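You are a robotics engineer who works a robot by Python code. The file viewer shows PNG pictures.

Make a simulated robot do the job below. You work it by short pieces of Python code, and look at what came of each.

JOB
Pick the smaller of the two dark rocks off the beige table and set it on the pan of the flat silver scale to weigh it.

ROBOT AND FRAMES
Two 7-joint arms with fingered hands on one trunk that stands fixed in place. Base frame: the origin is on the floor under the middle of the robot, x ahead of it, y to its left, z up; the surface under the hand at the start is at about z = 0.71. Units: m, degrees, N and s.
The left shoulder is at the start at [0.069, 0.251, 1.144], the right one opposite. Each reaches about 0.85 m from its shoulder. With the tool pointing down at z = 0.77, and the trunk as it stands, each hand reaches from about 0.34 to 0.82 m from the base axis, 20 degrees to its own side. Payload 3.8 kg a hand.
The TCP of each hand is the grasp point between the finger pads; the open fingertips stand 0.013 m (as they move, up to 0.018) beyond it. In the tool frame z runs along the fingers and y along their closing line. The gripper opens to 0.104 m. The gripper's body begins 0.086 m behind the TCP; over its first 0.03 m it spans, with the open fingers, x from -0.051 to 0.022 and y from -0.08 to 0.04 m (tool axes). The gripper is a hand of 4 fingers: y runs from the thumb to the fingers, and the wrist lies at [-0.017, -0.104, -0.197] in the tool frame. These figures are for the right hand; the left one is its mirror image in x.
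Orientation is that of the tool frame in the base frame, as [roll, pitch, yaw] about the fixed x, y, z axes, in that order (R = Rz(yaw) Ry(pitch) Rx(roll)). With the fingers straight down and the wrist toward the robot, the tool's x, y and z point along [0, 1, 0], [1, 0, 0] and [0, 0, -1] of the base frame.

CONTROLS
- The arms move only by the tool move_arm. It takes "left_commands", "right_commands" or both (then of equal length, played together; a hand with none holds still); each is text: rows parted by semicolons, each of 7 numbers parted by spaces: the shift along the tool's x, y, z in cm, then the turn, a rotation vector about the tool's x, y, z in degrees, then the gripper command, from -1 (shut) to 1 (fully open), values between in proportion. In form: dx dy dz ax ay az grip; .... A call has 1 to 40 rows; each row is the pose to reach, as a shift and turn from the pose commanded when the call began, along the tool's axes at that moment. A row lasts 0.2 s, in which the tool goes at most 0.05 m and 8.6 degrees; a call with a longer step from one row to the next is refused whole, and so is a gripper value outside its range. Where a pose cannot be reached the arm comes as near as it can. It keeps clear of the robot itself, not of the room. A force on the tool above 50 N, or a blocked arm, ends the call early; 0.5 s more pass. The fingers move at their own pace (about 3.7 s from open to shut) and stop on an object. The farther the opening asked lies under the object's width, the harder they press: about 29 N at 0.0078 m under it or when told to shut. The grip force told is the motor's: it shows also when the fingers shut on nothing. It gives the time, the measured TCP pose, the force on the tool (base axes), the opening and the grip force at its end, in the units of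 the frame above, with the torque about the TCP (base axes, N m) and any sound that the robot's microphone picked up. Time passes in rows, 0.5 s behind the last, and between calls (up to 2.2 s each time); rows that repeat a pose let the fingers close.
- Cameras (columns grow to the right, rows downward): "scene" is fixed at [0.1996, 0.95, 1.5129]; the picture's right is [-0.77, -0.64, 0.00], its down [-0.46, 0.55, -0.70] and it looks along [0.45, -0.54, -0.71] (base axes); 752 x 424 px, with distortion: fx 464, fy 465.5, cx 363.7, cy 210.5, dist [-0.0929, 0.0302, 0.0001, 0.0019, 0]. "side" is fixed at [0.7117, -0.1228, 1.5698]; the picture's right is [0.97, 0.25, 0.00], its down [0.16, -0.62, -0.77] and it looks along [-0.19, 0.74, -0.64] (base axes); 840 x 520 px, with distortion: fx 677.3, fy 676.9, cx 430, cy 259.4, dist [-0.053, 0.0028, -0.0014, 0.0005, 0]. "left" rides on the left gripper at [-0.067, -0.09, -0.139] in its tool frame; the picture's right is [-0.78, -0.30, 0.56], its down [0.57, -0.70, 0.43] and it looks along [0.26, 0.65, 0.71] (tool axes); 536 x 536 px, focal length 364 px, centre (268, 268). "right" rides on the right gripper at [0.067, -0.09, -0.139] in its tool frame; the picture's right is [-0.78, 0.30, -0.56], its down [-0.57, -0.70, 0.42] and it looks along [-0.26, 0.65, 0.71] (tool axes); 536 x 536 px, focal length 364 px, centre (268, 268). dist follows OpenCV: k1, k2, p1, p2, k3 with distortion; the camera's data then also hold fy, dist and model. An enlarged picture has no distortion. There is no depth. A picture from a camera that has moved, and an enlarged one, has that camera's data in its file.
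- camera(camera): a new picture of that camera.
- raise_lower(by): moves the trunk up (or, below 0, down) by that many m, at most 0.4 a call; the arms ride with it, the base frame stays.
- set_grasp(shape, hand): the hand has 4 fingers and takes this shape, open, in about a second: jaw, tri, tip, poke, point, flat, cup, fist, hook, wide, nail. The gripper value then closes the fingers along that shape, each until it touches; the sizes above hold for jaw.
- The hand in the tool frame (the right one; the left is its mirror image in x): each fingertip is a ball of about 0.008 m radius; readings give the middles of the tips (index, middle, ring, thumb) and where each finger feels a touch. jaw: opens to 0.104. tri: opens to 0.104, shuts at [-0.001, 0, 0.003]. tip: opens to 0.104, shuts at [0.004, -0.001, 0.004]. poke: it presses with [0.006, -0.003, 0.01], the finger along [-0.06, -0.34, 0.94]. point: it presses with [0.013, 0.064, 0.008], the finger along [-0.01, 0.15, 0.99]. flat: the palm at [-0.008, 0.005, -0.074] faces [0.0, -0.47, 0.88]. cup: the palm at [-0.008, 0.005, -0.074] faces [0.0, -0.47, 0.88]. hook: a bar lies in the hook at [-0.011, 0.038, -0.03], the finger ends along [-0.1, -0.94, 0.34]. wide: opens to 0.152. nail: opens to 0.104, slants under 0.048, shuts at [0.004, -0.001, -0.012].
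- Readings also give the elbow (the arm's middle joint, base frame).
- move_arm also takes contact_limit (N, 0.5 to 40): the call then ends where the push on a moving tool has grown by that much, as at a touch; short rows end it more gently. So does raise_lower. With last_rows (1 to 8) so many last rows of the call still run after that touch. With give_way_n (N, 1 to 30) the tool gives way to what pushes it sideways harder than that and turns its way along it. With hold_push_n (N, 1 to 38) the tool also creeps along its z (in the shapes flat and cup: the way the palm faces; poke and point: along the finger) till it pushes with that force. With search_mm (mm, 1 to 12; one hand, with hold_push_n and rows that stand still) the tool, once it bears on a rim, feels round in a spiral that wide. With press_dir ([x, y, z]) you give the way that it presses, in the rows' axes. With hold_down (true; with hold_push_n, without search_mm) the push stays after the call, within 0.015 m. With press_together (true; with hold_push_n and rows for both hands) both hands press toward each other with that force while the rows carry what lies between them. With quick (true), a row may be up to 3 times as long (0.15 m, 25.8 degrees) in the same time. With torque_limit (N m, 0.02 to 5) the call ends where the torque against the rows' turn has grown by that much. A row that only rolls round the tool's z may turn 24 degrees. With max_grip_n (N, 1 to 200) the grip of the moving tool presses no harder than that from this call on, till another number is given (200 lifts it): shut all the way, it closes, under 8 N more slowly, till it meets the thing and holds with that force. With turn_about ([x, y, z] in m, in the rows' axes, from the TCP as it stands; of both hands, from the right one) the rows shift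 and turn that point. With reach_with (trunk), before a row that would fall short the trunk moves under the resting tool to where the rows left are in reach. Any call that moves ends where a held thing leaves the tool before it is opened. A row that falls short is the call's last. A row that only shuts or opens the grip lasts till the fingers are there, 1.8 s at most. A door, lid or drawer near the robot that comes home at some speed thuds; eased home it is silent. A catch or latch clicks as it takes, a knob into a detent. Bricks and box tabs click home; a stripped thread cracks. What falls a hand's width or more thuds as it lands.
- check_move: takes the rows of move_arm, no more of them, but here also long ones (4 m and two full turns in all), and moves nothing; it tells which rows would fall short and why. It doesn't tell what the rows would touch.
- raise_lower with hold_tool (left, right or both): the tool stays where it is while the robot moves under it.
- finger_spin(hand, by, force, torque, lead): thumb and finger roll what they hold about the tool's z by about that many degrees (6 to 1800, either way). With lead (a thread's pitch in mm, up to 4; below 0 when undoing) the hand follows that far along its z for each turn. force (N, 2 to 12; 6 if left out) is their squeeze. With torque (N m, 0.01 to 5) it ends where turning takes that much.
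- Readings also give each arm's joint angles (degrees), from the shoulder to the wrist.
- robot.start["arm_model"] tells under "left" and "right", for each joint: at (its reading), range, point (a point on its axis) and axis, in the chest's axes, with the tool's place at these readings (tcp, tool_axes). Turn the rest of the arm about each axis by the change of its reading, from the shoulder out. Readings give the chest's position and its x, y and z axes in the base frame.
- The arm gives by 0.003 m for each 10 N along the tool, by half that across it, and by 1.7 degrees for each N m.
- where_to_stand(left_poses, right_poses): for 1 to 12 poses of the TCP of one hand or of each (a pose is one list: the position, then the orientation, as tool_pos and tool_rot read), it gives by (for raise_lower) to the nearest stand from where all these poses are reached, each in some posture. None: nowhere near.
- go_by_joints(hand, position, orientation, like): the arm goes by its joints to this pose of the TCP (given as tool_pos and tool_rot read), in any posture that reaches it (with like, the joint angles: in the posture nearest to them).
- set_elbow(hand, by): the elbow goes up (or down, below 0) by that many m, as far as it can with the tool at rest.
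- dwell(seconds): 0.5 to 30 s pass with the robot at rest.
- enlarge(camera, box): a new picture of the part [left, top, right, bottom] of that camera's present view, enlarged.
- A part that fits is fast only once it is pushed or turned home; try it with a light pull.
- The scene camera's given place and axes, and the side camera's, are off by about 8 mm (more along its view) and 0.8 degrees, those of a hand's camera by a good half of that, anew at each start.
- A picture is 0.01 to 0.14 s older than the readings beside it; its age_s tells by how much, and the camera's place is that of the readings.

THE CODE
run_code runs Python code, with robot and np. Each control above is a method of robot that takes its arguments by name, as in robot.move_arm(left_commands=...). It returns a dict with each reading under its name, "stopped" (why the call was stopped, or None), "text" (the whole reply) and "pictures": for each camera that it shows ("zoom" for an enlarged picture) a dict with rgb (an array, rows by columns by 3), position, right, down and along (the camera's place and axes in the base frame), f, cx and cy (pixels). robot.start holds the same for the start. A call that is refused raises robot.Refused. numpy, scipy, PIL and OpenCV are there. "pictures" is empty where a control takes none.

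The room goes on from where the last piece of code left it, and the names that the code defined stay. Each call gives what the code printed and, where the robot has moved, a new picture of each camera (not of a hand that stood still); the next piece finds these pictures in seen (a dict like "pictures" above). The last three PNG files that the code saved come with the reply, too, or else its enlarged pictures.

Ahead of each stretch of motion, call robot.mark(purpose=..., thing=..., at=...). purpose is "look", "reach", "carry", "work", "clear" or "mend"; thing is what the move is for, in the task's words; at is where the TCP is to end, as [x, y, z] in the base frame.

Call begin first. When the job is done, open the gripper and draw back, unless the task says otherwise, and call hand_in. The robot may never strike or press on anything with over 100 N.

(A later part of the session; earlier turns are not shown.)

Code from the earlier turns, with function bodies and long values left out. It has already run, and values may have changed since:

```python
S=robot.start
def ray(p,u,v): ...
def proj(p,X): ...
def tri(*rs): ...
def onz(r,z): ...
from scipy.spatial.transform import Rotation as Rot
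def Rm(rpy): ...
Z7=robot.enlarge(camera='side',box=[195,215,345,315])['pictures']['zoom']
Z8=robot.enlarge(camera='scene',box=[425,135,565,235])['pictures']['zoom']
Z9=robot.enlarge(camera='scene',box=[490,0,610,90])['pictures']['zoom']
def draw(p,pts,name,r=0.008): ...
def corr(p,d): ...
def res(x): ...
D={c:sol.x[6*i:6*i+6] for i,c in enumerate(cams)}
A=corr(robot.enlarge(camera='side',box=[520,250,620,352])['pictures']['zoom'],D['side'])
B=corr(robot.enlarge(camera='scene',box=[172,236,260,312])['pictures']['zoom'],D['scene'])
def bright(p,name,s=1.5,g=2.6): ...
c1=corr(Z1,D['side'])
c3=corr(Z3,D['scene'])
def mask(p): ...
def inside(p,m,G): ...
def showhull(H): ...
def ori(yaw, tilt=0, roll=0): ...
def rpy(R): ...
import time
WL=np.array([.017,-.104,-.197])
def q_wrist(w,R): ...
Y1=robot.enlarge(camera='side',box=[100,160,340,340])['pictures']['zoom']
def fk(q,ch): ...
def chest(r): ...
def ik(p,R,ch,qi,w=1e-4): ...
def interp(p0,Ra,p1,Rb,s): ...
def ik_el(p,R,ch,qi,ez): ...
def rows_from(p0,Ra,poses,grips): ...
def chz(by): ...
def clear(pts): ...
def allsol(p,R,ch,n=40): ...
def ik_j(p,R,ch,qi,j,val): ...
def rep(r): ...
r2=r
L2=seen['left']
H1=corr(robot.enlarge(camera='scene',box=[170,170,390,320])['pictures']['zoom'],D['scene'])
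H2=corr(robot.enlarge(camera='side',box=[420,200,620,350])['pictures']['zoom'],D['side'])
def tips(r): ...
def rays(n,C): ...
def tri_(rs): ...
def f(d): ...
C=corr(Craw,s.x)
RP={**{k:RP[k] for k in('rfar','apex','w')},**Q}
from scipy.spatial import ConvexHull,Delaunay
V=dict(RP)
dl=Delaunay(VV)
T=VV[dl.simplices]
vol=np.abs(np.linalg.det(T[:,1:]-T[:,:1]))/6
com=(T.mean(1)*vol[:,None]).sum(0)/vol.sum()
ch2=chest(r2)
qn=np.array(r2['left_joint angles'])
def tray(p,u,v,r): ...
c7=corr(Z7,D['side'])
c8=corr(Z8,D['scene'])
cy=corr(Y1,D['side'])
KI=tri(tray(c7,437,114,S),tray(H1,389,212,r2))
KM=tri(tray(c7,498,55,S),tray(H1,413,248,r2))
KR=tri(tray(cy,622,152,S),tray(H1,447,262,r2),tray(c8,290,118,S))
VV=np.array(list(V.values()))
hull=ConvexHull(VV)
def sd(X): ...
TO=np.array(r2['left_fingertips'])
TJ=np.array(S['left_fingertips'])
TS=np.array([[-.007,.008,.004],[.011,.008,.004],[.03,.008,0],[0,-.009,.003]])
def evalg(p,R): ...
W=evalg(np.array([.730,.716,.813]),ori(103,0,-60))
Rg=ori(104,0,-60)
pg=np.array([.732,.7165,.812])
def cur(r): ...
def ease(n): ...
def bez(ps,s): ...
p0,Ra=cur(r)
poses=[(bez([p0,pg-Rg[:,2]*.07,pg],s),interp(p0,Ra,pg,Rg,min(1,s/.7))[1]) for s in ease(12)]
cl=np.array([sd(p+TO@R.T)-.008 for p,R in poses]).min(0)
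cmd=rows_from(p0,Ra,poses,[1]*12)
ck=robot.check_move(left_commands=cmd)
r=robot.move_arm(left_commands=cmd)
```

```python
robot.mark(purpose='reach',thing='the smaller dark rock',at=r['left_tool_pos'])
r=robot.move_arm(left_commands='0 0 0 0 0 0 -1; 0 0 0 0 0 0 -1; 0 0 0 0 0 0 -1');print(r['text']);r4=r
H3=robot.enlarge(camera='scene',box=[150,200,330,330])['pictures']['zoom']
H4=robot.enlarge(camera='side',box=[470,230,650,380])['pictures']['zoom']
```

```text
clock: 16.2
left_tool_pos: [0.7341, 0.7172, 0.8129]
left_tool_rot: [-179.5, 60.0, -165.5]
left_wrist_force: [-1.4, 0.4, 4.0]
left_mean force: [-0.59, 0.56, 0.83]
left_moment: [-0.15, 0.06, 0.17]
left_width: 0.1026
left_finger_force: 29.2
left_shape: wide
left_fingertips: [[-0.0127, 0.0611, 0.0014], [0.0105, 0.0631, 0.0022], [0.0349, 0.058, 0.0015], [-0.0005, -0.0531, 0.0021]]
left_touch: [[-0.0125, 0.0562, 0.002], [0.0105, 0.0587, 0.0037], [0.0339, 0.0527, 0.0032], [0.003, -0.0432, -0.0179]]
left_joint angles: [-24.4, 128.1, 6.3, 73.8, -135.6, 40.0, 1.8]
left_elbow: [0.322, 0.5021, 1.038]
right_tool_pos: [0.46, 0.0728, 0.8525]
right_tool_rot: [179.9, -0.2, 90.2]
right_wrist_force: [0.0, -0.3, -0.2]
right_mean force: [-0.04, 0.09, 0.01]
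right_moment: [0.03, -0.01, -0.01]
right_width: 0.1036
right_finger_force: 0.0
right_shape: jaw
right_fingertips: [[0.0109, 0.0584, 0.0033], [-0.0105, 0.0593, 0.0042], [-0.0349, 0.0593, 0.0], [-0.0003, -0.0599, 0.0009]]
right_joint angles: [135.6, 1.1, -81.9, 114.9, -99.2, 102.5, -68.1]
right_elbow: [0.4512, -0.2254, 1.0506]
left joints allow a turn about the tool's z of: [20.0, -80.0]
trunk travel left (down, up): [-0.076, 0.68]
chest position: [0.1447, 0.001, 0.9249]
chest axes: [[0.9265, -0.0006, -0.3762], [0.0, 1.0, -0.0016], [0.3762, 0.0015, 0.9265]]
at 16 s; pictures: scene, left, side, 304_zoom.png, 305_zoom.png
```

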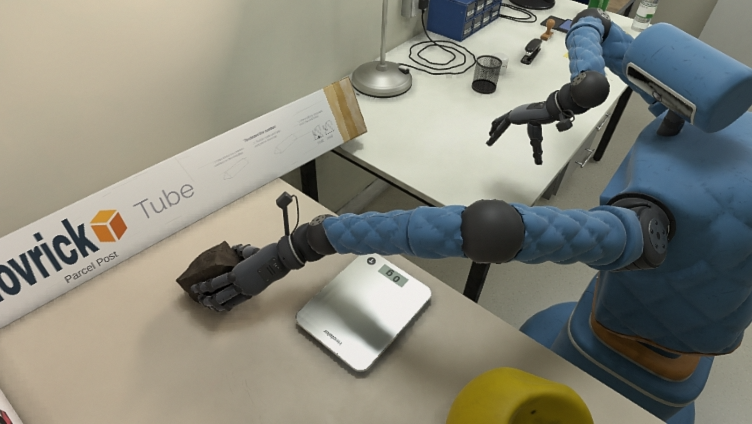

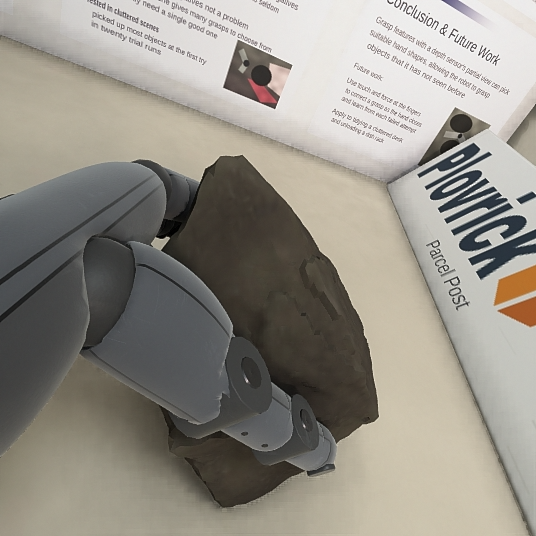

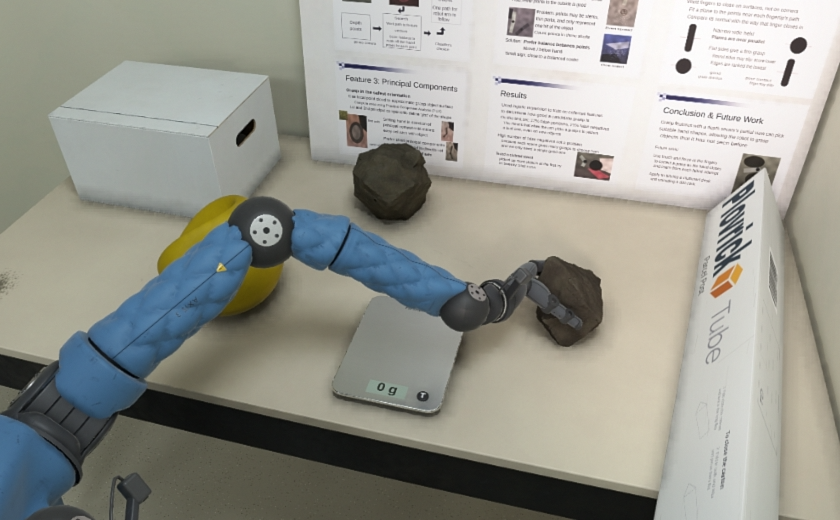

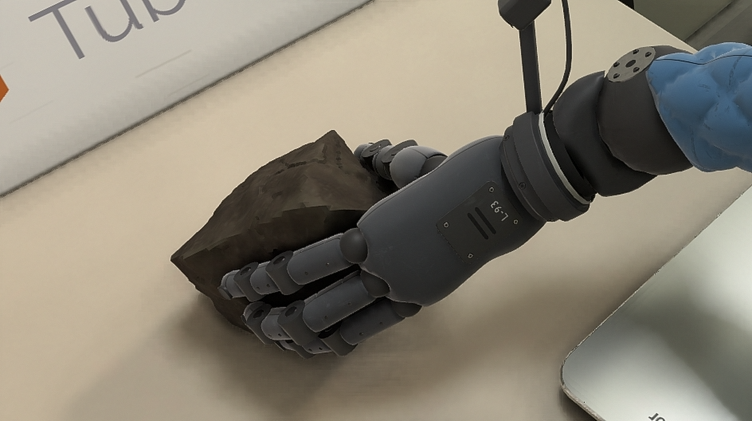

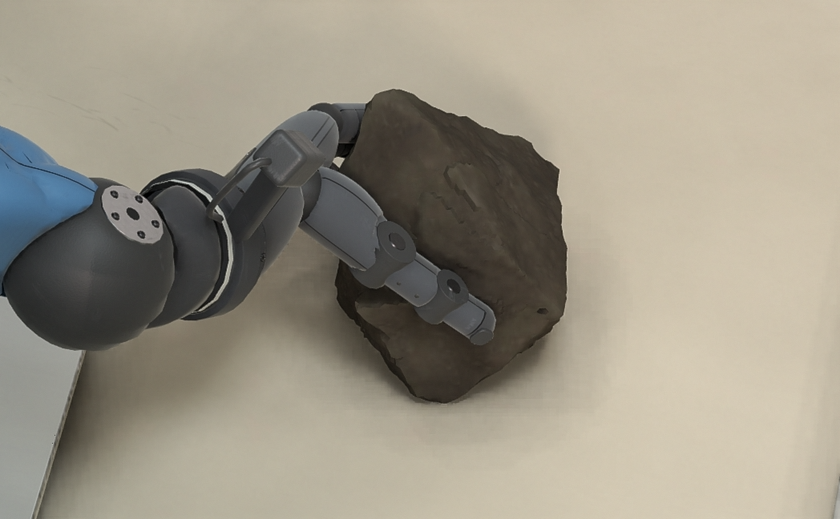

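```python
before=seen
p0,Ra=cur(r)
poses=[(p0+np.array([0,0,.028])*s,Ra) for s in ease(6)]
robot.mark(purpose='carry',thing='the smaller dark rock',at=[float(a) for a in poses[-1][0]])
r=robot.move_arm(left_commands=rows_from(p0,Ra,poses,[-1]*6));rep(r);r5=r
print([k for k in r if not k.startswith(('left_','right_'))])
H3=robot.enlarge(camera='scene',box=[150,200,330,330])['pictures']['zoom']
H4=robot.enlarge(camera='side',box=[470,230,650,380])['pictures']['zoom']
```

```text
{'stopped': None, 'clock': 17.9, 'left_tool_pos': [0.7338, 0.7169, 0.8335], 'left_tool_rot': [-179.0, 59.7, -165.5], 'left_wrist_force': [-1.9, 0.1, -11.2], 'left_moment': [-0.2, -0.01, -0.06], 'left_width': 0.0923, 'left_finger_force': 28.5, 'left_shape': 'wide', 'left_fingertips': [[-0.0119, 0.0516, 0.0053], [0.0111, 0.055, 0.0037], [0.0338, 0.0524, 0.001], [0.0017, -0.0491, 0.0035]], 'left_touch': [[-0.0107, 0.0421, -0.0121], [0.0107, 0.0506, 0.0056], [0.0332, 0.047, 0.004], [0.0015, -0.0442, 0.0048]], 'left_joint angles': [-20.2, 128.3, 4.7, 74.6, -132.5, 39.7, -2.4], 'left_elbow': [0.3144, 0.503, 1.0489], 'right_tool_pos': [0.4603, 0.0732, 0.8525], 'trunk travel left (down, up)': [-0.076, 0.68], 'chest position': [0.1469, 0.0017, 0.9244]}
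['stopped', 'text', 'clock', "left joints allow a turn about the tool's z of", 'trunk travel left (down, up)', 'chest position', 'chest axes', 'pictures']
at 18 s; pictures: scene, left, side, 308_zoom.png, 309_zoom.png
```

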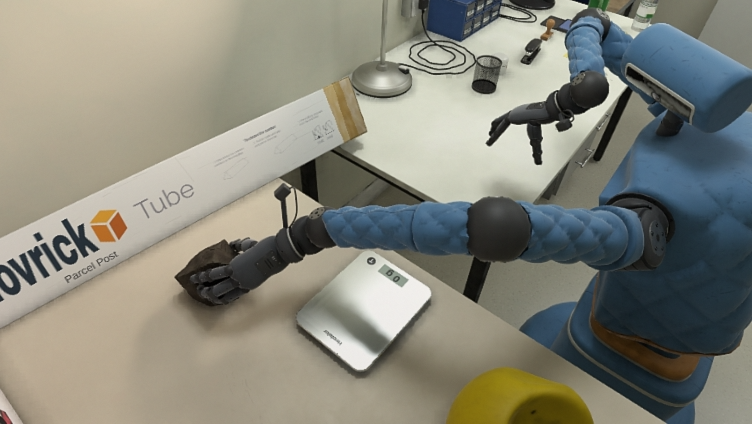

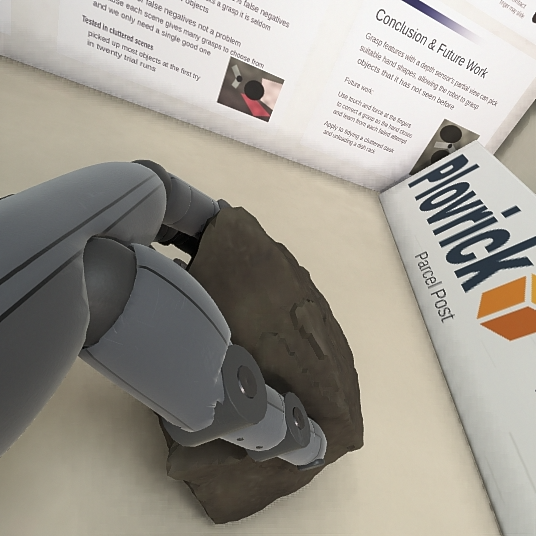

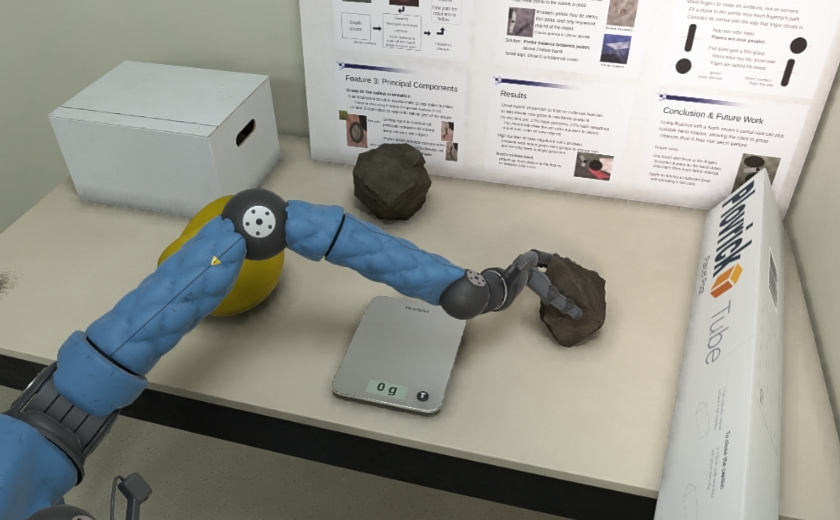

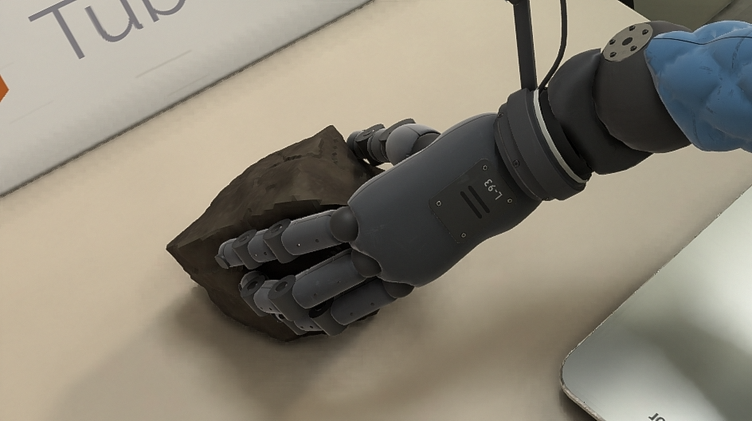

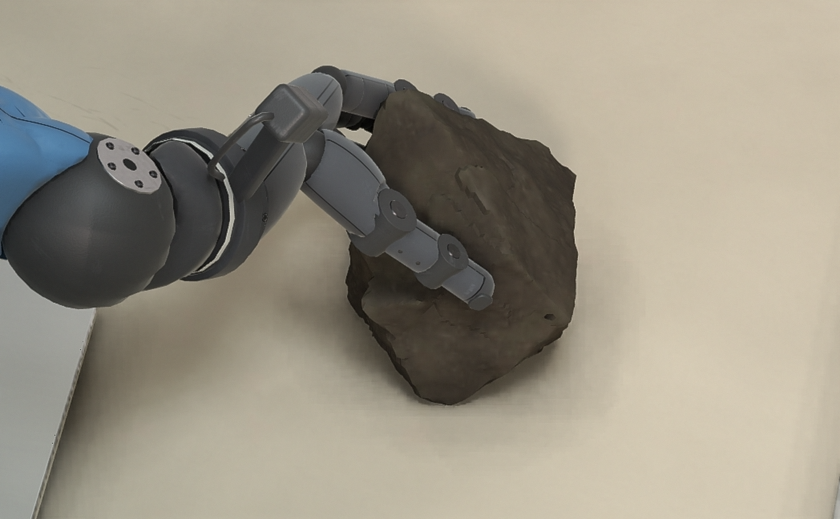

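```python
def onx(rr,x):o,d=rr;return (o+d*(x-o[0])/d[0]).round(4)
print('jaw idx PIP',onx(tray(c7,528,274,S),-.014),'DIP',onx(tray(c7,577,362,S),-.013),'tip',onx(tray(c7,604,411,S),-.012))
print('jaw mid PIP',onx(tray(c7,643,208,S),.010),'DIP',onx(tray(c7,666,305,S),.0105))
print('jaw thumb j2',tri(tray(c7,178,160,S),tray(c8,508,220,S)),'j3',tri(tray(c7,168,250,S),tray(c8,510,305,S)),'tip',tri(tray(c7,160,293,S),tray(c8,509,354,S)))
c9=corr(Z9,D['scene'])
def trayR(p,u,v):
    o,d=ray(p,u,v);R=Rm(S['right_tool_rot']);return R.T@(o-np.array(S['right_tool_pos'])),R.T@d
for n,uv,x in(('K',(298,118),.0165),('PIP',(236,207),.014),('DIP',(205,250),.013),('tb',(442,122),.005),('j2',(444,232),.003),('j3',(448,306),.001)):print('right',n,onx(trayR(c9,*uv),x))
def touches(r):return np.array(r['left_tool_pos'])+np.array(r['left_touch'])@Rm(r['left_tool_rot']).T
print(touches(r4).round(4),touches(r5).round(4),sep='\n')
# SE edge from the two southern views
from scipy.optimize import minimize_scalar
def dens(pl,n=20):return np.vstack([np.linspace(pl[i],pl[i+1],n) for i in range(len(pl)-1)])
eC=dens(np.array([(917,808),(885,824),(845,832),(790,868),(725,922),(670,950),(615,966),(555,1003),(490,1025),(412,1023)])/2)
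for a in[(860,557),(840,583),(805,610),(770,632),(730,662),(690,690),(650,722)]:
    ra=ray(A,a[0]/1.5,a[1]/1.5);c=[tri_([ra,ray(C,*uv)]) for uv in eC];k=np.argmin([np.linalg.norm(x[1]) for x in c]);print(a,c[k][0].round(4),np.linalg.norm(c[k][1]).round(5))
eC=dens(np.array([(692,162),(700,190),(738,230),(770,310),(825,385),(865,475),(890,555),(915,720),(917,808)])/2)
for a in[(880,500),(882,400),(870,360),(870,310),(860,275),(864,222)]:
    ra=ray(A,a[0]/1.5,a[1]/1.5);c=[tri_([ra,ray(C,*uv)]) for uv in eC];k=np.argmin([np.linalg.norm(x[1]) for x in c]);print('E',a,c[k][0].round(4),np.linalg.norm(c[k][1]).round(5))
```

```text
jaw idx PIP [-0.014   0.0462 -0.0377] DIP [-0.013   0.0542 -0.0121] tip [-0.012   0.0585  0.0031]
jaw mid PIP [ 0.01    0.0646 -0.0415] DIP [ 0.0105  0.0667 -0.0122]
jaw thumb j2 (array([-0.0068, -0.042 , -0.0477]), [0.0003, 0.0003]) j3 (array([-0.0036, -0.0532, -0.0159]), [0.0004, 0.0004]) tip (array([-0.0003, -0.0602,  0.0018]), [0.0002, 0.0002])
right K [ 0.0165  0.0285 -0.0806]
right PIP [ 0.014   0.0457 -0.0349]
right DIP [ 0.013   0.055  -0.0113]
right tb [ 0.005  -0.0266 -0.0908]
right j2 [ 0.003  -0.0415 -0.0472]
right j3 [ 0.001  -0.053  -0.0164]
[[0.7282 0.7737 0.8225]
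 [0.7179 0.7736 0.8017]
 [0.7076 0.7647 0.7817]
 [0.7281 0.6712 0.8194]]
[[0.7189 0.7568 0.8485]
 [0.7213 0.7658 0.821 ]
 [0.7099 0.7592 0.8024]
 [0.7475 0.6747 0.8302]]
(860, 557) [0.7884 0.6826 0.8048] 3e-05
(840, 583) [0.7857 0.6831 0.7959] 0.00014
(805, 610) [0.7795 0.6789 0.7904] 1e-05
(770, 632) [0.773  0.6736 0.7874] 3e-05
(730, 662) [0.7659 0.6695 0.7807] 7e-05
(690, 690) [0.759  0.6676 0.7725] 0.00011
(650, 722) [0.7519 0.6636 0.7648] 5e-05
E (880, 500) [0.7906 0.6919 0.8129] 0.0001
E (882, 400) [0.7887 0.7149 0.8202] 2e-05
E (870, 360) [0.7851 0.7215 0.8248] 0.00014
E (870, 310) [0.7845 0.7406 0.8221] 5e-05
E (860, 275) [0.7822 0.7563 0.8181] 3e-05
E (864, 222) [0.7828 0.7831 0.8106] 2e-05
at 18 s; pictures: none, as the robot has not moved
```

```python
from scipy.optimize import linprog
pts=[V[k] for k in('rfar','apex','cr2','lnear','lbot','rnear','n','fartip','notch','ntl','nt','patch','tri','lb2','lc','b1','e2','hole','w')]
pts+=[[.6823,.7389,.8302],[.6867,.7443,.8021],[.7282,.7707,.8225],[.7179,.7706,.8017],[.7076,.7617,.7817],[.7857,.6831,.7959],[.773,.6736,.7874],[.7659,.6695,.7807],[.7519,.6636,.7648],
[.7906,.6919,.8129],[.7887,.7149,.8202],[.7845,.7406,.8221],[.7822,.7563,.8181],[.786,.72,.80],[.76,.73,.761],[.725,.776,.768],[.75,.783,.78],[.745,.77,.763]]
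RV=np.array(pts,float)+[0,.0025,0]
def mkrock(RV):
    h=ConvexHull(RV);T=RV[h.simplices];sp=[]
    for t in T:
        n=int(max(np.linalg.norm(t[i]-t[i-1]) for i in range(3))/.0008)+1
        a,b=np.meshgrid(np.arange(n+1)/n,np.arange(n+1)/n);m=a+b<=1+1e-9
        sp.append(t[0]+a[m][:,None]*(t[1]-t[0])+b[m][:,None]*(t[2]-t[0]))
    from scipy.spatial import cKDTree
    dl=Delaunay(RV);T=RV[dl.simplices];vol=np.abs(np.linalg.det(T[:,1:]-T[:,:1]))/6
    return dict(eq=h.equations,sp=np.vstack(sp),kd=cKDTree(np.vstack(sp)),com=(T.mean(1)*vol[:,None]).sum(0)/vol.sum(),vol=vol.sum())
RK=mkrock(RV);print(RK['com'],RK['vol'])
JAW=[np.array(j) for j in([[-.0165,.030,-.082],[-.014,.046,-.036],[-.013,.0555,-.012],[-.012,.0585,.003]],[[.009,.034,-.080],[.010,.058,-.038],[.0105,.060,-.012],[.0106,.0601,.0039]],
[[.033,.028,-.081],[.034,.046,-.039],[.034,.056,-.015],[.0342,.0603,0]],[[-.01,-.027,-.093],[-.0068,-.042,-.0477],[-.0036,-.0532,-.016],[-.0003,-.0602,.0018]])]
RAD=[[.0105,.009,.0072,.0062]]*3+[[.014,.011,.008,.0062]]
NS=70
def fingersph(i):
    path=np.vstack([np.linspace(TO[i],JAW[i][3],30)[:-1],np.linspace(JAW[i][3],(JAW[i][3]+TS[i])/2+[0,0,.003],NS-29)]);out=[]
    for t in path:
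        J=JAW[i];c=(J[:,1]-J[0,1])+1j*(J[:,2]-J[0,2]);k=((t[1]-J[0,1])+1j*(t[2]-J[0,2]))/c[3];c=c*k
        Jn=np.stack([J[:,0],J[0,1]+c.real,J[0,2]+c.imag],1)
        out.append(np.vstack([np.linspace(Jn[0],Jn[1],12)[:-1],np.linspace(Jn[1],Jn[2],20)[:-1],np.linspace(Jn[2],Jn[3],16)]))
    R_=RAD[i];return np.array(out),np.r_[np.linspace(R_[0],R_[1],12)[:-1],np.linspace(R_[1],R_[2],20)[:-1],np.linspace(R_[2],R_[3],16)]
FS=[fingersph(i) for i in range(4)]
PALM=np.array([[x,y,-.076+.534*(y-.005)] for x in np.arange(-.02,.046,.008) for y in np.arange(-.03,.021,.005)])
def sdr(X,rk):return (X@rk['eq'][:,:3].T+rk['eq'][:,3]).max(-1)
def contacts(p,R,rk,check=True):
    if check:
        if sdr(p+PALM@R.T,rk).min()<.001:return None
        if (p+R@WL)[2]<.76+.055 or (p+R@[-.067,-.09,-.139])[2]<.76+.04 or (p+R@[.051,.0,-.09])[2]<.768:return None
    cs=[]
    for i in range(4):
        Sp,rad=FS[i];W=p+Sp@R.T
        if check and ((W[0,:,2]-rad).min()<.766 or (W[35,:,2]-rad).min()<.766):return None
        d=sdr(W,rk)-rad;ks=np.where(d.min(1)<0)[0]
        for k in ks:
            m=np.where(d[k]<0)[0];dd,ii=rk['kd'].query(W[k,m]);dd=np.where(d[k,m]+rad[m]<0,-dd,dd)-rad[m];j=np.argmin(dd)
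            if dd[j]<0:
                if k<3 and check:return None
                c=rk['sp'][ii[j]];n=c-W[k,m[j]];n/=np.linalg.norm(n);cs.append((i,c,n,m[j],k));break
    return cs
def lift(cs,R,rk,mu,Hh):
    if not cs or cs[-1][0]!=3 or len(cs)<2:return 0
    cols=[];own=[]
    for i,c,n,_,_ in cs:
        t1=np.cross(n,[.1,.2,1]);t1/=np.linalg.norm(t1);t2=np.cross(n,t1)
        for a in np.arange(12)*np.pi/6:
            f=n+mu*(np.cos(a)*t1+np.sin(a)*t2);cols.append(np.r_[f,np.cross(c-rk['com'],f)]);own.append(i)
        for sg in(1,-1):cols.append(np.r_[n,np.cross(c-rk['com'],n)+sg*.004*n]);own.append(i)
    M=np.array(cols).T;own=np.array(own);cl=(R[:,1]@M[:3])*np.where(own==3,1,-1)
    Aub=[np.r_[cl*(own==i),0] for i in range(4)]+[np.r_[cl,0]];bub=[.5*Hh]*3+[1.15*Hh,2*Hh]
    s=linprog(np.r_[np.zeros(len(own)),-1],A_ub=Aub,b_ub=bub,A_eq=np.c_[M,[0,0,-1,0,0,0]],b_eq=np.zeros(6),method='highs')
    return -s.fun if s.status==0 else (99 if s.status==3 else 0)
for rr,off in((r4,[0,0,0]),(r4,[0,0,.008]),(r5,[-.005,0,0])):
    p,R=cur(rr);cs=contacts(p+off,R,RK,False)
    for c in cs:print(c[0],c[1].round(3),c[2].round(2),c[3:])
    print([(mu,round(lift(cs,R,RK,mu,29),1)) for mu in(.4,.5,.6,.7,.8,1.0)])
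```

```text
[0.73177073 0.72166686 0.80832499] 0.0007787303061666667
0 [0.689 0.74  0.853] [ 0.7  -0.68 -0.24] (np.int64(6), np.int64(21))
1 [0.718 0.773 0.802] [ 0.54 -0.83 -0.17] (np.int64(45), np.int64(25))
2 [0.707 0.765 0.783] [ 0.61 -0.79 -0.01] (np.int64(45), np.int64(32))
3 [0.723 0.671 0.829] [-0.03  0.89 -0.46] (np.int64(22), np.int64(26))
[(0.4, -0.0), (0.5, -0.0), (0.6, 4.3), (0.7, 8.7), (0.8, 12.6), (1.0, 18.9)]
0 [0.703 0.75  0.85 ] [ 0.57 -0.79 -0.21] (np.int64(11), np.int64(26))
1 [0.719 0.772 0.809] [ 0.46 -0.86 -0.21] (np.int64(45), np.int64(27))
2 [0.707 0.765 0.79 ] [ 0.65 -0.76 -0.07] (np.int64(45), np.int64(33))
3 [0.729 0.673 0.832] [-0.03  0.89 -0.46] (np.int64(26), np.int64(32))
[(0.4, -0.0), (0.5, 0.8), (0.6, 5.9), (0.7, 10.1), (0.8, 14.0), (1.0, 21.1)]
0 [0.714 0.757 0.85 ] [ 0.46 -0.85 -0.27] (np.int64(27), np.int64(39))
1 [0.717 0.767 0.82 ] [ 0.49 -0.84 -0.25] (np.int64(45), np.int64(34))
2 [0.704 0.761 0.803] [ 0.62 -0.78 -0.08] (np.int64(45), np.int64(38))
3 [0.736 0.675 0.836] [-0.11  0.94 -0.32] (np.int64(38), np.int64(43))
[(0.4, 1.0), (0.5, 5.9), (0.6, 10.3), (0.7, 14.7), (0.8, 18.7), (1.0, 26.2)]
at 18 s; pictures: none, as the robot has not moved
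```

```python
SH=fk(np.array(r['left_joint angles']),chest(r))[2][1];print(SH)
def pose(x):
    R=ori(*x[:3]);return np.array(x[3:]),R
def center(p,R,rk):
    cs=contacts(p,R,rk,False)
    if not cs or cs[-1][0]!=3 or len(cs)<2:return None
    yt=FS[3][0][cs[-1][4],-1,1];yf=np.mean(sorted([FS[c[0]][0][c[4],-1,1] for c in cs[:-1]])[-2:])
    return p+R[:,1]*(yt+yf)/2
def score(p,R,rk=None,mu=.58):
    rk=rk or RK;cs=contacts(p,R,rk)
    return lift(cs,R,rk,mu,29) if cs else -1
rs=np.random.RandomState(1);RES=[];t=time.time();n=0
while time.time()-t<100:
    n+=1
    a=[rs.uniform(-180,180),rs.uniform(-30,35),rs.uniform(-80,80)];R=ori(*a)
    p=RK['com']+R[:,0]*rs.uniform(-.03,.03)+R[:,2]*rs.uniform(-.02,.025)
    if (p+R@WL)[2]<.815 or sdr(p+PALM@R.T,RK).min()<-.003 or (p+TJ@R.T)[:,2].min()<.772:continue
    p=center(p,R,RK)
    if p is None:continue
    s=score(p,R)
    if s>0:RES.append([s,*a,*p,np.linalg.norm(p+R@WL-SH)])
RES=np.array(RES);print(n,len(RES))
for y in range(-180,180,20):
    m=RES[(RES[:,1]>=y)&(RES[:,1]<y+20)]
    for b in m[np.argsort(-m[:,0])[:2]]:print(y,b.round(3))
print('reachable')
m=RES[RES[:,7]<.635];print(m[np.argsort(-m[:,0])[:25]].round(3))
```

```text
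[0.16263757 0.25048465 0.91829245]
26151 2273
-180 [  10.387 -160.98   -28.398   18.008    0.729    0.716    0.815    0.758]
-180 [   9.288 -175.45    -8.667  -61.071    0.733    0.71     0.814    0.734]
-160 [   7.808 -154.369  -25.407   -7.702    0.723    0.719    0.817    0.741]
-160 [   7.388 -145.379  -28.301  -32.818    0.711    0.726    0.819    0.746]
-140 [  13.238 -124.634  -23.558   -9.273    0.705    0.727    0.824    0.763]
-140 [  12.869 -122.639  -29.438   38.333    0.719    0.723    0.82     0.721]
-120 [  17.085 -106.849  -26.944   70.633    0.727    0.717    0.816    0.703]
-120 [  13.9   -102.693  -29.787   52.645    0.728    0.716    0.831    0.679]
-100 [ 12.238 -81.304  -2.961  40.302   0.725   0.718   0.821   0.7  ]
-100 [ 11.657 -92.762 -19.428  68.821   0.731   0.716   0.825   0.671]
-80 [ 13.914 -61.088 -16.858 -44.822   0.743   0.723   0.819   0.91 ]
-80 [ 12.991 -63.136  17.207  54.104   0.72    0.714   0.806   0.633]
-60 [ 24.426 -49.06   -6.267 -68.226   0.737   0.721   0.811   0.936]
-60 [ 22.548 -44.121  27.776  51.645   0.723   0.719   0.817   0.589]
-40 [ 16.434 -37.499  27.062  21.561   0.721   0.719   0.824   0.656]
-40 [ 14.504 -34.76   -8.978 -48.131   0.735   0.723   0.807   0.88 ]
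-20 [ 14.727 -14.724  12.303 -49.223   0.731   0.722   0.812   0.82 ]
-20 [ 14.646 -16.174  19.012 -55.198   0.735   0.732   0.804   0.845]
0 [  7.793  12.012 -14.739  33.173   0.735   0.699   0.813   0.644]
0 [ 7.668 10.128 29.639 19.903  0.722  0.726  0.814  0.551]
20 [ 11.386  38.683  32.389 -31.854   0.724   0.716   0.821   0.572]
20 [  6.717  31.453 -10.916  21.236   0.731   0.726   0.828   0.679]
40 [ 17.28   54.15  -26.644  29.243   0.75    0.72    0.806   0.773]
40 [ 10.951  59.417 -14.92   66.036   0.73    0.732   0.816   0.753]
60 [ 22.306  66.309 -27.783  66.481   0.749   0.724   0.815   0.811]
60 [ 21.777  70.93  -16.392  43.124   0.759   0.724   0.808   0.795]
80 [14.976 86.81  -5.04  57.957  0.757  0.728  0.794  0.836]
80 [ 13.19   92.329  13.553 -19.26    0.715   0.715   0.822   0.576]
100 [ 13.468 112.886   8.408 -21.347   0.724   0.726   0.817   0.624]
100 [ 13.397 109.675  15.525   0.006   0.731   0.722   0.828   0.688]
120 [ 13.21  128.335  -8.264 -57.925   0.735   0.722   0.834   0.57 ]
120 [ 12.861 127.975  -0.354 -79.194   0.717   0.709   0.809   0.537]
140 [ 13.005 159.716  22.914  41.487   0.737   0.728   0.826   0.931]
140 [ 11.107 145.301 -28.432  21.035   0.735   0.725   0.807   0.804]
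160 [ 13.486 162.753 -16.995 -26.772   0.729   0.699   0.815   0.678]
160 [ 13.036 168.603  23.477  35.725   0.731   0.724   0.818   0.923]
reachable
[[ 22.548 -44.121  27.776  51.645   0.723   0.719   0.817   0.589]
 [ 16.279 -50.703  15.3    43.542   0.723   0.717   0.816   0.624]
 [ 14.873 -46.672  22.407  47.297   0.721   0.72    0.826   0.605]
 [ 14.058 -37.989  26.615  44.63    0.726   0.723   0.817   0.593]
 [ 13.684 -14.762  10.126  54.885   0.735   0.716   0.798   0.542]
 [ 13.468 112.886   8.408 -21.347   0.724   0.726   0.817   0.624]
 [ 13.249 -29.769  22.738  28.973   0.722   0.708   0.816   0.602]
 [ 13.21  128.335  -8.264 -57.925   0.735   0.722   0.834   0.57 ]
 [ 13.206 -52.118   9.751  42.51    0.717   0.707   0.81    0.617]
 [ 13.19   92.329  13.553 -19.26    0.715   0.715   0.822   0.576]
 [ 13.133 -36.985  20.985  41.497   0.73    0.709   0.798   0.59 ]
 [ 13.053 110.298   4.933 -73.039   0.726   0.717   0.84    0.517]
 [ 12.991 -63.136  17.207  54.104   0.72    0.714   0.806   0.633]
 [ 12.943 101.892   7.408 -21.058   0.724   0.716   0.824   0.602]
 [ 12.861 127.975  -0.354 -79.194   0.717   0.709   0.809   0.537]
 [ 12.779 -42.183  18.713  58.409   0.722   0.72    0.827   0.566]
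 [ 12.21  137.883  -0.503 -77.905   0.727   0.716   0.84    0.57 ]
 [ 12.126 -52.016  16.701  56.101   0.723   0.719   0.826   0.598]
 [ 11.968 -35.225  33.526  43.598   0.72    0.716   0.819   0.579]
 [ 11.386  38.683  32.389 -31.854   0.724   0.716   0.821   0.572]
 [ 11.356 137.141  -4.458 -71.826   0.724   0.714   0.833   0.566]
 [ 11.341  80.526  14.966 -17.041   0.714   0.715   0.816   0.564]
 [ 11.214 121.639   7.964 -68.804   0.732   0.723   0.839   0.544]
 [ 11.17  -23.755  10.101  50.939   0.731   0.701   0.799   0.542]
 [ 11.162 -48.532  18.466  47.623   0.723   0.709   0.803   0.601]]
at 18 s; pictures: none, as the robot has not moved
```

```python
import os;print(os.cpu_count())
def ev(x,rk,reach,jit=0,mu=.58):
    R=ori(*x[:3]);p=rk['com']+R[:,0]*x[3]+R[:,2]*x[4]
    if (p+R@WL)[2]<.81 or sdr(p+PALM@R.T,rk).min()<-.004 or (p+TJ@R.T)[:,2].min()<.770:return -1,p
    p2=center(p,R,rk)
    if p2 is None:return -1,p
    if np.linalg.norm(p2+R@WL-SH)>reach:return -1,p2
    return score(p2,R,rk,mu),p2
def cem(m,sg,rk,reach=.605,it=7,N=140):
    m=np.array(m,float);Cv=np.diag(np.array(sg,float)**2);floor=np.diag(np.array([2,2,2,.002,.002])**2)
    for k in range(it):
        X=rs.multivariate_normal(m,Cv+floor,N);s=np.array([ev(x,rk,reach)[0] for x in X]);e=X[np.argsort(-s)[:N//6]];m=e.mean(0);Cv=np.cov(e.T)
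    X=rs.multivariate_normal(m,floor,40);s=np.array([ev(x,rk,9)[0] for x in X]);s0,p=ev(m,rk,9);R=ori(*m[:3])
    print(m.round(3),'p',p.round(3),'reach',np.linalg.norm(p+R@WL-SH).round(3),'score',round(s0,1),np.percentile(s,[10,25,50,90]).round(1))
    for c in contacts(p,R,rk,False):print('    ',c[0],c[1].round(3),c[2].round(2),int(c[3]),int(c[4]))
    return m,p
t=time.time();OUT=[]
for m,reach in(([-40,22,50,0,0],.605),([-10,10,55,0,.005],.605),([135,10,-65,0,0],.61),([150,15,-60,0,0],9),([95,15,-25,0,-.01],.61),([105,0,-60,0,0],.61),([30,25,0,0,-.005],.61)):
    OUT.append(cem(m,[12,12,14,.012,.01],RK,reach))
print(time.time()-t)
```

```text
2
[-45.854  21.816  50.491  -0.005  -0.014] p [0.721 0.713 0.814] reach 0.589 score 19.5 [10.8 13.9 18.  21. ]
     0 [0.754 0.676 0.822] [-0.27  0.94 -0.18] 45 37
     1 [0.762 0.682 0.842] [-0.56  0.74 -0.38] 44 26
     2 [0.745 0.701 0.857] [-0.44  0.19 -0.88] 29 49
     3 [0.686 0.743 0.797] [ 0.88 -0.4   0.25] 38 32
[-31.203  14.885  51.705  -0.006  -0.007] p [0.729 0.713 0.808] reach 0.555 score 13.7 [ 7.  10.  12.3 14.9]
     0 [0.776 0.681 0.813] [-0.28  0.95 -0.16] 45 26
     1 [0.778 0.692 0.826] [-0.71  0.13 -0.69] 45 28
     2 [0.747 0.697 0.855] [-0.59  0.06 -0.81] 18 49
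     3 [0.683 0.731 0.799] [ 0.99 -0.12  0.08] 34 29
[128.32   -2.681 -73.95   -0.014  -0.012] p [0.726 0.717 0.825] reach 0.546 score 16.1 [-0.  11.7 14.3 17.1]
     0 [0.684 0.738 0.842] [ 0.84 -0.49 -0.24] 18 28
     1 [0.698 0.756 0.811] [ 0.65 -0.76 -0.01] 45 37
     2 [0.692 0.75  0.792] [ 0.85 -0.42  0.32] 45 38
     3 [0.759 0.679 0.828] [-0.24  0.96 -0.18] 43 35
[149.429  -2.384 -68.885  -0.019  -0.008] p [0.732 0.72  0.829] reach 0.616 score 11.4 [ 9.5 10.9 11.8 13.9]
     0 [0.679 0.706 0.857] [ 0.95 -0.14 -0.26] 8 18
     1 [0.684 0.744 0.817] [ 0.87 -0.49  0.06] 41 29
     2 [0.684 0.73  0.798] [ 0.98 -0.15  0.09] 38 36
     3 [0.765 0.683 0.838] [-0.56  0.68 -0.48] 28 25
[ 98.601  14.362 -31.185  -0.001  -0.023] p [0.722 0.716 0.828] reach 0.56 score 17.2 [ 8.3 12.9 15.5 17.9]
     0 [0.703 0.741 0.878] [-0.3  -0.63 -0.72] 9 23
     1 [0.711 0.761 0.83 ] [ 0.5  -0.83 -0.24] 45 45
     2 [0.692 0.75  0.818] [ 0.68 -0.73 -0.04] 45 62
     3 [0.723 0.671 0.829] [-0.21  0.95 -0.22] 30 34
[121.671  -4.704 -56.894  -0.01   -0.013] p [0.728 0.717 0.824] reach 0.552 score 18.8 [10.5 11.7 13.  16.1]
     0 [0.688 0.74  0.85 ] [ 0.62 -0.75 -0.24] 11 28
     1 [0.701 0.758 0.808] [ 0.67 -0.74 -0.03] 45 35
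     2 [0.691 0.748 0.792] [ 0.85 -0.43  0.3 ] 45 39
     3 [0.741 0.677 0.839] [-0.18  0.97 -0.19] 29 35
[20.159 35.42   3.453 -0.005 -0.018] p [0.722 0.712 0.821] reach 0.543 score 1.6 [0.3 2.7 5.3 8.3]
     0 [0.763 0.715 0.842] [-0.66 -0.07 -0.75] 45 42
     1 [0.758 0.737 0.844] [-0.61 -0.12 -0.78] 45 39
     2 [0.707 0.738 0.877] [-0.55 -0.28 -0.79] 8 44
     3 [0.689 0.699 0.788] [0.93 0.35 0.12] 45 40
61.16476249694824
at 18 s; pictures: none, as the robot has not moved
```

```python
OFF=np.array([0,.0025,0])
nw=[[.6823,.7389,.8302],[.6867,.7443,.8021],[.7282,.7707,.8225],[.7179,.7706,.8017],[.7076,.7617,.7817]]
east=[[.7906,.6919,.8129],[.7887,.7149,.8202],[.7845,.7406,.8221],[.7822,.7563,.8181]]
low=[V[k] for k in('rfar','lbot','rnear','n','ntl','nt','tri','lb2','b1','hole','ln')]+nw+east+[[.7857,.6831,.7959],[.773,.6736,.7874],[.7659,.6695,.7807],[.7519,.6636,.7648],[.786,.72,.80],[.76,.73,.761],[.725,.776,.768],[.75,.783,.78],[.745,.77,.763]]
horn=[V[k] for k in('lnear','ln','n','ntl','lb2','k','d0')]+[[.73,.70,.79]]
up=[V[k] for k in('rfar','cr2','cr3','fartip','notch','patch','tri','lc','e2','w','crack','k','ln')]+nw[:3]+east[1:]
apx=[V[k] for k in('apex','cr1','cr2','cr3','spot','s1','s2','s3','hole','rnear','w','n','k')]+east+[[.73,.72,.8]]
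PCS=[np.array(a,float)+OFF for a in(low,horn,up,apx)]
def mkr(PCS):
    ps=[mkrock(a) for a in PCS]
    g=np.stack(np.meshgrid(np.arange(.66,.82,.003),np.arange(.64,.8,.003),np.arange(.76,.89,.003)),-1).reshape(-1,3)
    ins=np.min([(g@q['eq'][:,:3].T+q['eq'][:,3]).max(-1) for q in ps],0)<0
    return dict(ps=ps,com=g[ins].mean(0),vol=ins.sum()*27e-9)
RK=mkr(PCS);print(RK['com'],RK['vol'])
def sdp(X,rk):return np.array([(X@q['eq'][:,:3].T+q['eq'][:,3]).max(-1) for q in rk['ps']])
def sdr(X,rk):return sdp(X,rk).min(0)
RAD=[[.0105,.009,.0075,.0055]]*3+[[.014,.011,.008,.0055]]
FS=[fingersph(i) for i in range(4)]
def contacts(p,R,rk,check=True):
    if check:
        if sdr(p+PALM@R.T,rk).min()<0:return None
        if (p+R@WL)[2]<.76+.055 or (p+R@[-.067,-.09,-.139])[2]<.76+.04 or (p+R@[.051,.0,-.09])[2]<.766:return None
    cs=[]
    for i in range(4):
        Sp,rad=FS[i];W=p+Sp@R.T
        if check and ((W[0,:,2]-rad).min()<.766 or (W[35,:,2]-rad).min()<.766):return None
        dc=(sdr(W[::6,::3],rk)-rad[::3]).min(1)
        if dc.min()>0:continue
        for k in range(max(0,np.argmax(dc<0)*6-7),NS):
            dp=sdp(W[k],rk);best=(0,)
            for q,d in zip(rk['ps'],dp):
                m=np.where(d<rad)[0]
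                if len(m)==0:continue
                dd,ii=q['kd'].query(W[k,m]);dd=np.where(d[m]<0,-dd,dd)-rad[m];j=np.argmin(dd)
                if dd[j]<best[0]:best=(dd[j],q['sp'][ii[j]],m[j])
            if best[0]<0:
                if k<1 and check:return None
                n=best[1]-W[k,best[2]];n/=np.linalg.norm(n);cs.append((i,best[1],n,best[2],k));break
    return cs
def lift(cs,R,rk,mu,Hh,up=(0,0,1)):
    if not cs or cs[-1][0]!=3 or len(cs)<2:return 0
    cols=[];own=[]
    for i,c,n,_,_ in cs:
        t1=np.cross(n,[.1,.2,1]);t1/=np.linalg.norm(t1);t2=np.cross(n,t1);a=np.arange(12)*np.pi/6
        F=n+mu*(np.outer(np.cos(a),t1)+np.outer(np.sin(a),t2));cols.append(np.c_[F,np.cross(c-rk['com'],F)])
        F=n+.8*(F-n)
        for sg in(1,-1):cols.append(np.c_[F,np.cross(c-rk['com'],F)+sg*.003*n])
        own+=[i]*36
    M=np.vstack(cols).T;own=np.array(own);cl=(R[:,1]@M[:3])*np.where(own==3,1,-1);nf=len(cs)-1;tot=cl*(own<3)
    Aub=[np.r_[cl,0],np.r_[cl*(own==3),0]];bub=[2*Hh,1.15*Hh]
    for c in cs[:-1]:
        Aub+=[np.r_[cl*(own==c[0])-1.4/nf*tot,0],np.r_[-cl*(own==c[0])+.6/nf*tot,0]];bub+=[0,0]
    s=linprog(np.r_[np.zeros(len(own)),-1],A_ub=Aub,b_ub=bub,A_eq=np.c_[M,np.r_[-np.array(up),0,0,0]],b_eq=np.zeros(6),method='highs')
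    return -s.fun if s.status==0 else (60 if s.status==3 else 0)
for rr,off in((r4,[0,0,0]),(r4,[-.002,0,.008]),(r5,[-.005,0,0])):
    p,R=cur(rr);cs=contacts(p+off,R,RK,False)
    for c in cs:print(c[0],c[1].round(3),c[2].round(2),int(c[3]),'tip y',FS[c[0]][0][c[4],-1,1].round(4),rr['left_fingertips'][c[0]][1])
    print([(mu,round(lift(cs,R,RK,mu,29),1)) for mu in(.4,.5,.6,.7,.8,1.0)])
```

```text
[0.73286407 0.72278881 0.80800421] 0.000750222
0 [0.689 0.74  0.853] [ 0.69 -0.68 -0.25] 6 tip y 0.0651 0.0611
1 [0.718 0.773 0.802] [ 0.5  -0.85 -0.14] 45 tip y 0.0626 0.0631
2 [0.707 0.765 0.783] [ 0.64 -0.77 -0.  ] 45 tip y 0.0577 0.058
3 [0.732 0.672 0.823] [-0.01  0.94 -0.34] 28 tip y -0.0589 -0.0531
[(0.4, -0.0), (0.5, 3.5), (0.6, 9.0), (0.7, 13.7), (0.8, 17.8), (1.0, 25.7)]
0 [0.702 0.749 0.849] [ 0.55 -0.8  -0.25] 11 tip y 0.0593 0.0611
1 [0.718 0.771 0.808] [ 0.58 -0.77 -0.26] 45 tip y 0.0601 0.0631
2 [0.705 0.763 0.79 ] [ 0.59 -0.8  -0.06] 45 tip y 0.0557 0.058
3 [0.736 0.673 0.827] [ 0.03  0.93 -0.36] 33 tip y -0.0544 -0.0531
[(0.4, -0.0), (0.5, 3.4), (0.6, 8.5), (0.7, 12.9), (0.8, 17.1), (1.0, 24.8)]
0 [0.714 0.757 0.85 ] [ 0.45 -0.85 -0.26] 27 tip y 0.0522 0.0516
1 [0.717 0.766 0.82 ] [ 0.48 -0.84 -0.25] 45 tip y 0.0562 0.055
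2 [0.704 0.761 0.803] [ 0.65 -0.76 -0.08] 45 tip y 0.0538 0.0524
3 [0.741 0.675 0.832] [-0.08  0.92 -0.37] 43 tip y -0.0487 -0.0491
[(0.4, -0.0), (0.5, 5.8), (0.6, 11.4), (0.7, 15.9), (0.8, 20.2), (1.0, 27.7)]
at 18 s; pictures: none, as the robot has not moved
```

```python
def score(p,R,rk=None,mu=.6):
    rk=rk or RK;cs=contacts(p,R,rk)
    return lift(cs,R,rk,.6,29)+.02*0 if cs else -1
t=time.time();OUT=[]
for m,reach in(([-45,15,65,0,-.005],.605),([-10,10,55,0,.005],.605),([125,8,-75,0,-.008],.61),([140,15,-70,0,-.005],.62),([95,15,-30,0,-.015],.61),([110,0,-65,0,-.005],.61)):
    OUT.append(cem(m,[10,10,10,.01,.008],RK,reach,it=7,N=130))
print(time.time()-t)
```

```text
[-41.536  15.949  54.1     0.003  -0.017] p [0.723 0.716 0.82 ] reach 0.571 score 9.2 [ 6.5  7.9 11.6 15.6]
     0 [0.762 0.679 0.824] [-0.25  0.96 -0.13] 45 32
     1 [0.757 0.682 0.847] [-0.65  0.53 -0.54] 31 29
     2 [0.743 0.705 0.859] [-0.53  0.09 -0.84] 27 64
     3 [0.686 0.746 0.807] [ 0.96 -0.26  0.09] 39 33
[-19.434   3.073  59.714  -0.009  -0.005] p [0.735 0.713 0.803] reach 0.541 score 23.4 [-1.   9.3 14.5 21.4]
     0 [0.785 0.683 0.802] [-0.63  0.75  0.21] 36 22
     1 [0.79  0.696 0.813] [-0.78  0.13 -0.61] 41 25
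     2 [0.756 0.683 0.849] [-0.65  0.   -0.76] 10 51
     3 [0.685 0.709 0.811] [0.97 0.19 0.17] 25 25
[120.871  -3.415 -63.117  -0.008  -0.01 ] p [0.729 0.718 0.82 ] reach 0.543 score 21.1 [11.9 12.8 13.8 16.1]
     0 [0.686 0.74  0.844] [ 0.65 -0.72 -0.25] 11 25
     1 [0.704 0.761 0.805] [ 0.63 -0.78 -0.03] 45 35
     2 [0.694 0.753 0.787] [ 0.85 -0.41  0.34] 45 39
     3 [0.741 0.676 0.833] [-0.21  0.96 -0.16] 29 33
[126.028   0.379 -70.665  -0.008  -0.01 ] p [0.728 0.718 0.819] reach 0.546 score 13.4 [ 8.7 10.1 13.6 15.7]
     0 [0.684 0.739 0.841] [ 0.89 -0.4  -0.23] 14 23
     1 [0.701 0.758 0.807] [ 0.66 -0.75 -0.04] 45 39
     2 [0.694 0.752 0.787] [ 0.86 -0.46  0.22] 45 42
     3 [0.746 0.676 0.826] [-0.21  0.97 -0.15] 30 32
[119.958  -0.776 -54.343  -0.003  -0.012] p [0.727 0.717 0.818] reach 0.553 score 14.0 [10.7 12.  13.7 16. ]
     0 [0.688 0.74  0.851] [ 0.73 -0.64 -0.26] 10 24
     1 [0.701 0.759 0.805] [ 0.61 -0.79 -0.09] 45 38
     2 [0.691 0.748 0.789] [ 0.87 -0.45  0.21] 45 46
     3 [0.74  0.675 0.831] [-0.17  0.96 -0.22] 28 32
[120.55   -2.953 -59.341  -0.006  -0.012] p [0.728 0.717 0.819] reach 0.546 score 15.2 [12.  12.7 14.9 18. ]
     0 [0.686 0.738 0.848] [ 0.73 -0.65 -0.22] 10 26
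     1 [0.702 0.76  0.805] [ 0.63 -0.78 -0.02] 45 36
     2 [0.693 0.75  0.788] [ 0.84 -0.49  0.25] 45 42
     3 [0.741 0.675 0.832] [-0.16  0.95 -0.26] 29 33
41.38654017448425
at 18 s; pictures: none, as the robot has not moved
```

```python
def table(p,R,n=8):
    h=R[:,2].copy();h[2]=0;h/=np.linalg.norm(h);yv=np.cross([0,0,1],h)
    css=[c for c in(contacts(p+rs.normal(0,.0015,3),R,RK,False) for _ in range(n)) if c]
    for pit in(0,15,30,45):
        row=[]
        for ro in(-30,-15,0,15,30,45):
            Rr=Rot.from_rotvec(-h*np.radians(ro)).as_matrix()@Rot.from_rotvec(-yv*np.radians(pit)).as_matrix() # ro>0: fingers under
            row.append(np.median([lift(c,R,RK,.6,29,Rr.T@[0,0,1]) for c in css]))
        print('   pitch',pit,np.round(row,1))
for a,p in(([104,0,-60],[.735,.720,.812]),([104,0,-60],[.737,.720,.803]),([120,-2,-60],[.730,.719,.817]),([115,0,-60],[.733,.718,.804]),([115,8,-72],[.735,.719,.803]),([100,10,-30],[.724,.717,.824]),([110,0,-45],[.729,.718,.815]),([-15,3,58],[.737,.717,.795])):
    R=ori(*a);p=center(np.array(p),R,RK);print(a,p.round(3),'palm',sdr(p+PALM@R.T,RK).min().round(3),'wrist z',(p+R@WL)[2].round(3))
    for c in contacts(p,R,RK,False):print('    ',c[0],c[1].round(3),c[2].round(2),int(c[3]),int(c[4]))
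    table(p,R)
```

```text
[104, 0, -60] [0.735 0.72  0.812] palm 0.003 wrist z 0.896
     0 [0.689 0.74  0.852] [ 0.53 -0.82 -0.2 ] 6 25
     1 [0.718 0.773 0.802] [ 0.34 -0.94 -0.1 ] 43 28
     2 [0.709 0.766 0.782] [ 0.63 -0.78  0.02] 45 36
     3 [0.732 0.672 0.823] [ 0.04  0.89 -0.45] 27 27
   pitch 0 [12.  11.5 11.8 13.  15.1 18.8]
   pitch 15 [13.2 13.2 13.8 15.5 18.3 22.2]
   pitch 30 [15.5 15.6 16.7 19.2 23.1 26.7]
   pitch 45 [18.5 19.8 22.3 26.4 30.1 33.6]
[104, 0, -60] [0.737 0.719 0.803] palm -0.001 wrist z 0.887
     0 [0.687 0.74  0.846] [ 0.63 -0.74 -0.23] 5 11
     1 [0.72  0.774 0.793] [ 0.38 -0.92 -0.03] 44 26
     2 [0.71  0.767 0.773] [ 0.64 -0.77  0.03] 45 33
     3 [0.723 0.669 0.819] [-0.09  0.76 -0.64] 21 20
   pitch 0 [2.9 2.9 3.1 3.5 4.5 6.8]
   pitch 15 [3.3 3.3 3.6 4.2 5.5 8.5]
   pitch 30 [ 4.1  4.3  4.8  5.8  7.7 11.6]
   pitch 45 [ 5.9  6.5  7.5  8.9 11.8 19.9]
[120, -2, -60] [0.73  0.719 0.817] palm 0.006 wrist z 0.904
     0 [0.685 0.737 0.849] [ 0.73 -0.63 -0.27] 9 23
     1 [0.705 0.762 0.803] [ 0.65 -0.76 -0.04] 45 36
     2 [0.695 0.753 0.787] [ 0.86 -0.4   0.3 ] 45 41
     3 [0.74  0.675 0.831] [-0.18  0.96 -0.22] 27 30
   pitch 0 [12.7 14.  15.8 18.3 21.6 22.7]
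   pitch 15 [14.3 16.1 18.2 21.4 25.4 27.3]
   pitch 30 [16.8 19.7 23.1 27.5 31.9 34. ]
   pitch 45 [20.4 23.6 29.5 36.  40.  42.1]
[115, 0, -60] [0.732 0.72  0.804] palm 0.001 wrist z 0.888
     0 [0.684 0.738 0.843] [ 0.85 -0.48 -0.24] 7 14
     1 [0.71  0.767 0.792] [ 0.62 -0.78 -0.07] 45 34
     2 [0.7   0.758 0.775] [ 0.86 -0.42  0.29] 45 42
     3 [0.73  0.671 0.822] [-0.11  0.96 -0.26] 22 23
   pitch 0 [ 1.6  2.   2.9  4.8  8.8 14.8]
   pitch 15 [ 2.6  3.8  5.7  9.8 14.  24.5]
   pitch 30 [ 5.1  8.7 12.8 18.2 28.  39.7]
   pitch 45 [11.9 17.9 24.7 35.4 42.2 49.2]
[115, 8, -72] [0.735 0.719 0.803] palm 0.003 wrist z 0.833
     0 [0.683 0.739 0.838] [ 0.92 -0.35 -0.18] 9 5
     1 [0.714 0.769 0.8  ] [ 0.64 -0.77 -0.03] 45 30
     2 [0.698 0.757 0.782] [ 0.73 -0.67  0.13] 34 36
     3 [0.708 0.665 0.816] [-0.18  0.92 -0.36] 10 18
   pitch 0 [0. 0. 0. 0. 0. 0.]
   pitch 15 [0. 0. 0. 0. 0. 0.]
   pitch 30 [0. 0. 0. 0. 0. 0.]
   pitch 45 [0. 0. 0. 0. 0. 0.]
[100, 10, -30] [0.724 0.719 0.824] palm 0.009 wrist z 0.966
     0 [0.703 0.741 0.878] [-0.15 -0.7  -0.7 ] 7 23
     1 [0.711 0.762 0.822] [ 0.5  -0.83 -0.25] 45 46
     2 [0.684 0.743 0.829] [ 0.64 -0.76 -0.1 ] 26 61
     3 [0.73  0.671 0.821] [-0.12  0.94 -0.31] 36 33
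   pitch 0 [11.6  7.1  5.4  4.5  4.1  4. ]
   pitch 15 [14.1  9.3  7.   5.6  5.   4.8]
   pitch 30 [16.  12.2  8.7  7.2  6.4  5.9]
   pitch 45 [17.2 16.5 12.5  9.5  8.   7.3]
[110, 0, -45] [0.729 0.719 0.815] palm 0.001 wrist z 0.942
     0 [0.693 0.739 0.865] [ 0.64 -0.73 -0.24] 6 23
     1 [0.709 0.765 0.804] [ 0.65 -0.76 -0.03] 45 36
     2 [0.691 0.751 0.794] [ 0.72 -0.69  0.05] 40 46
     3 [0.737 0.674 0.828] [-0.09  0.96 -0.28] 29 29
   pitch 0 [12.4 11.5 11.3 11.5 11.6 11.9]
   pitch 15 [13.9 12.9 12.9 13.2 13.5 13.8]
   pitch 30 [16.2 15.7 15.8 16.7 17.1 17. ]
   pitch 45 [19.1 19.8 20.8 22.5 24.3 23.2]
[-15, 3, 58] [0.738 0.717 0.795] palm 0.015 wrist z 0.908
     0 [0.783 0.682 0.8  ] [-0.63  0.77  0.13] 25 20
     1 [0.791 0.694 0.813] [-0.85  0.24 -0.47] 29 23
     2 [0.757 0.682 0.847] [-0.71  0.13 -0.7 ] 7 40
     3 [0.686 0.711 0.803] [0.94 0.33 0.07] 26 21
   pitch 0 [ 2.3  2.7  3.6  4.4  7.7 12.3]
   pitch 15 [ 5.3  7.   9.1 10.5 17.8 20.6]
   pitch 30 [12.  16.3 20.2 25.2 24.7 24. ]
   pitch 45 [30.5 32.2 35.6 35.6 31.4 28.3]
at 18 s; pictures: none, as the robot has not moved
```

```python
A2=corr(robot.enlarge(camera='side',box=[520,250,620,352])['pictures']['zoom'],D['side'])
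B2=corr(robot.enlarge(camera='scene',box=[172,236,260,312])['pictures']['zoom'],D['scene'])
_=bright(A2,'a.png',1.5,2.3);_=bright(B2,'b.png',2,3)
L5=robot.camera(camera='left')['pictures']['left'];_=bright(L5,'c.png',2,2.3)
```

```text
at 18 s; pictures: a.png, b.png, c.png
```

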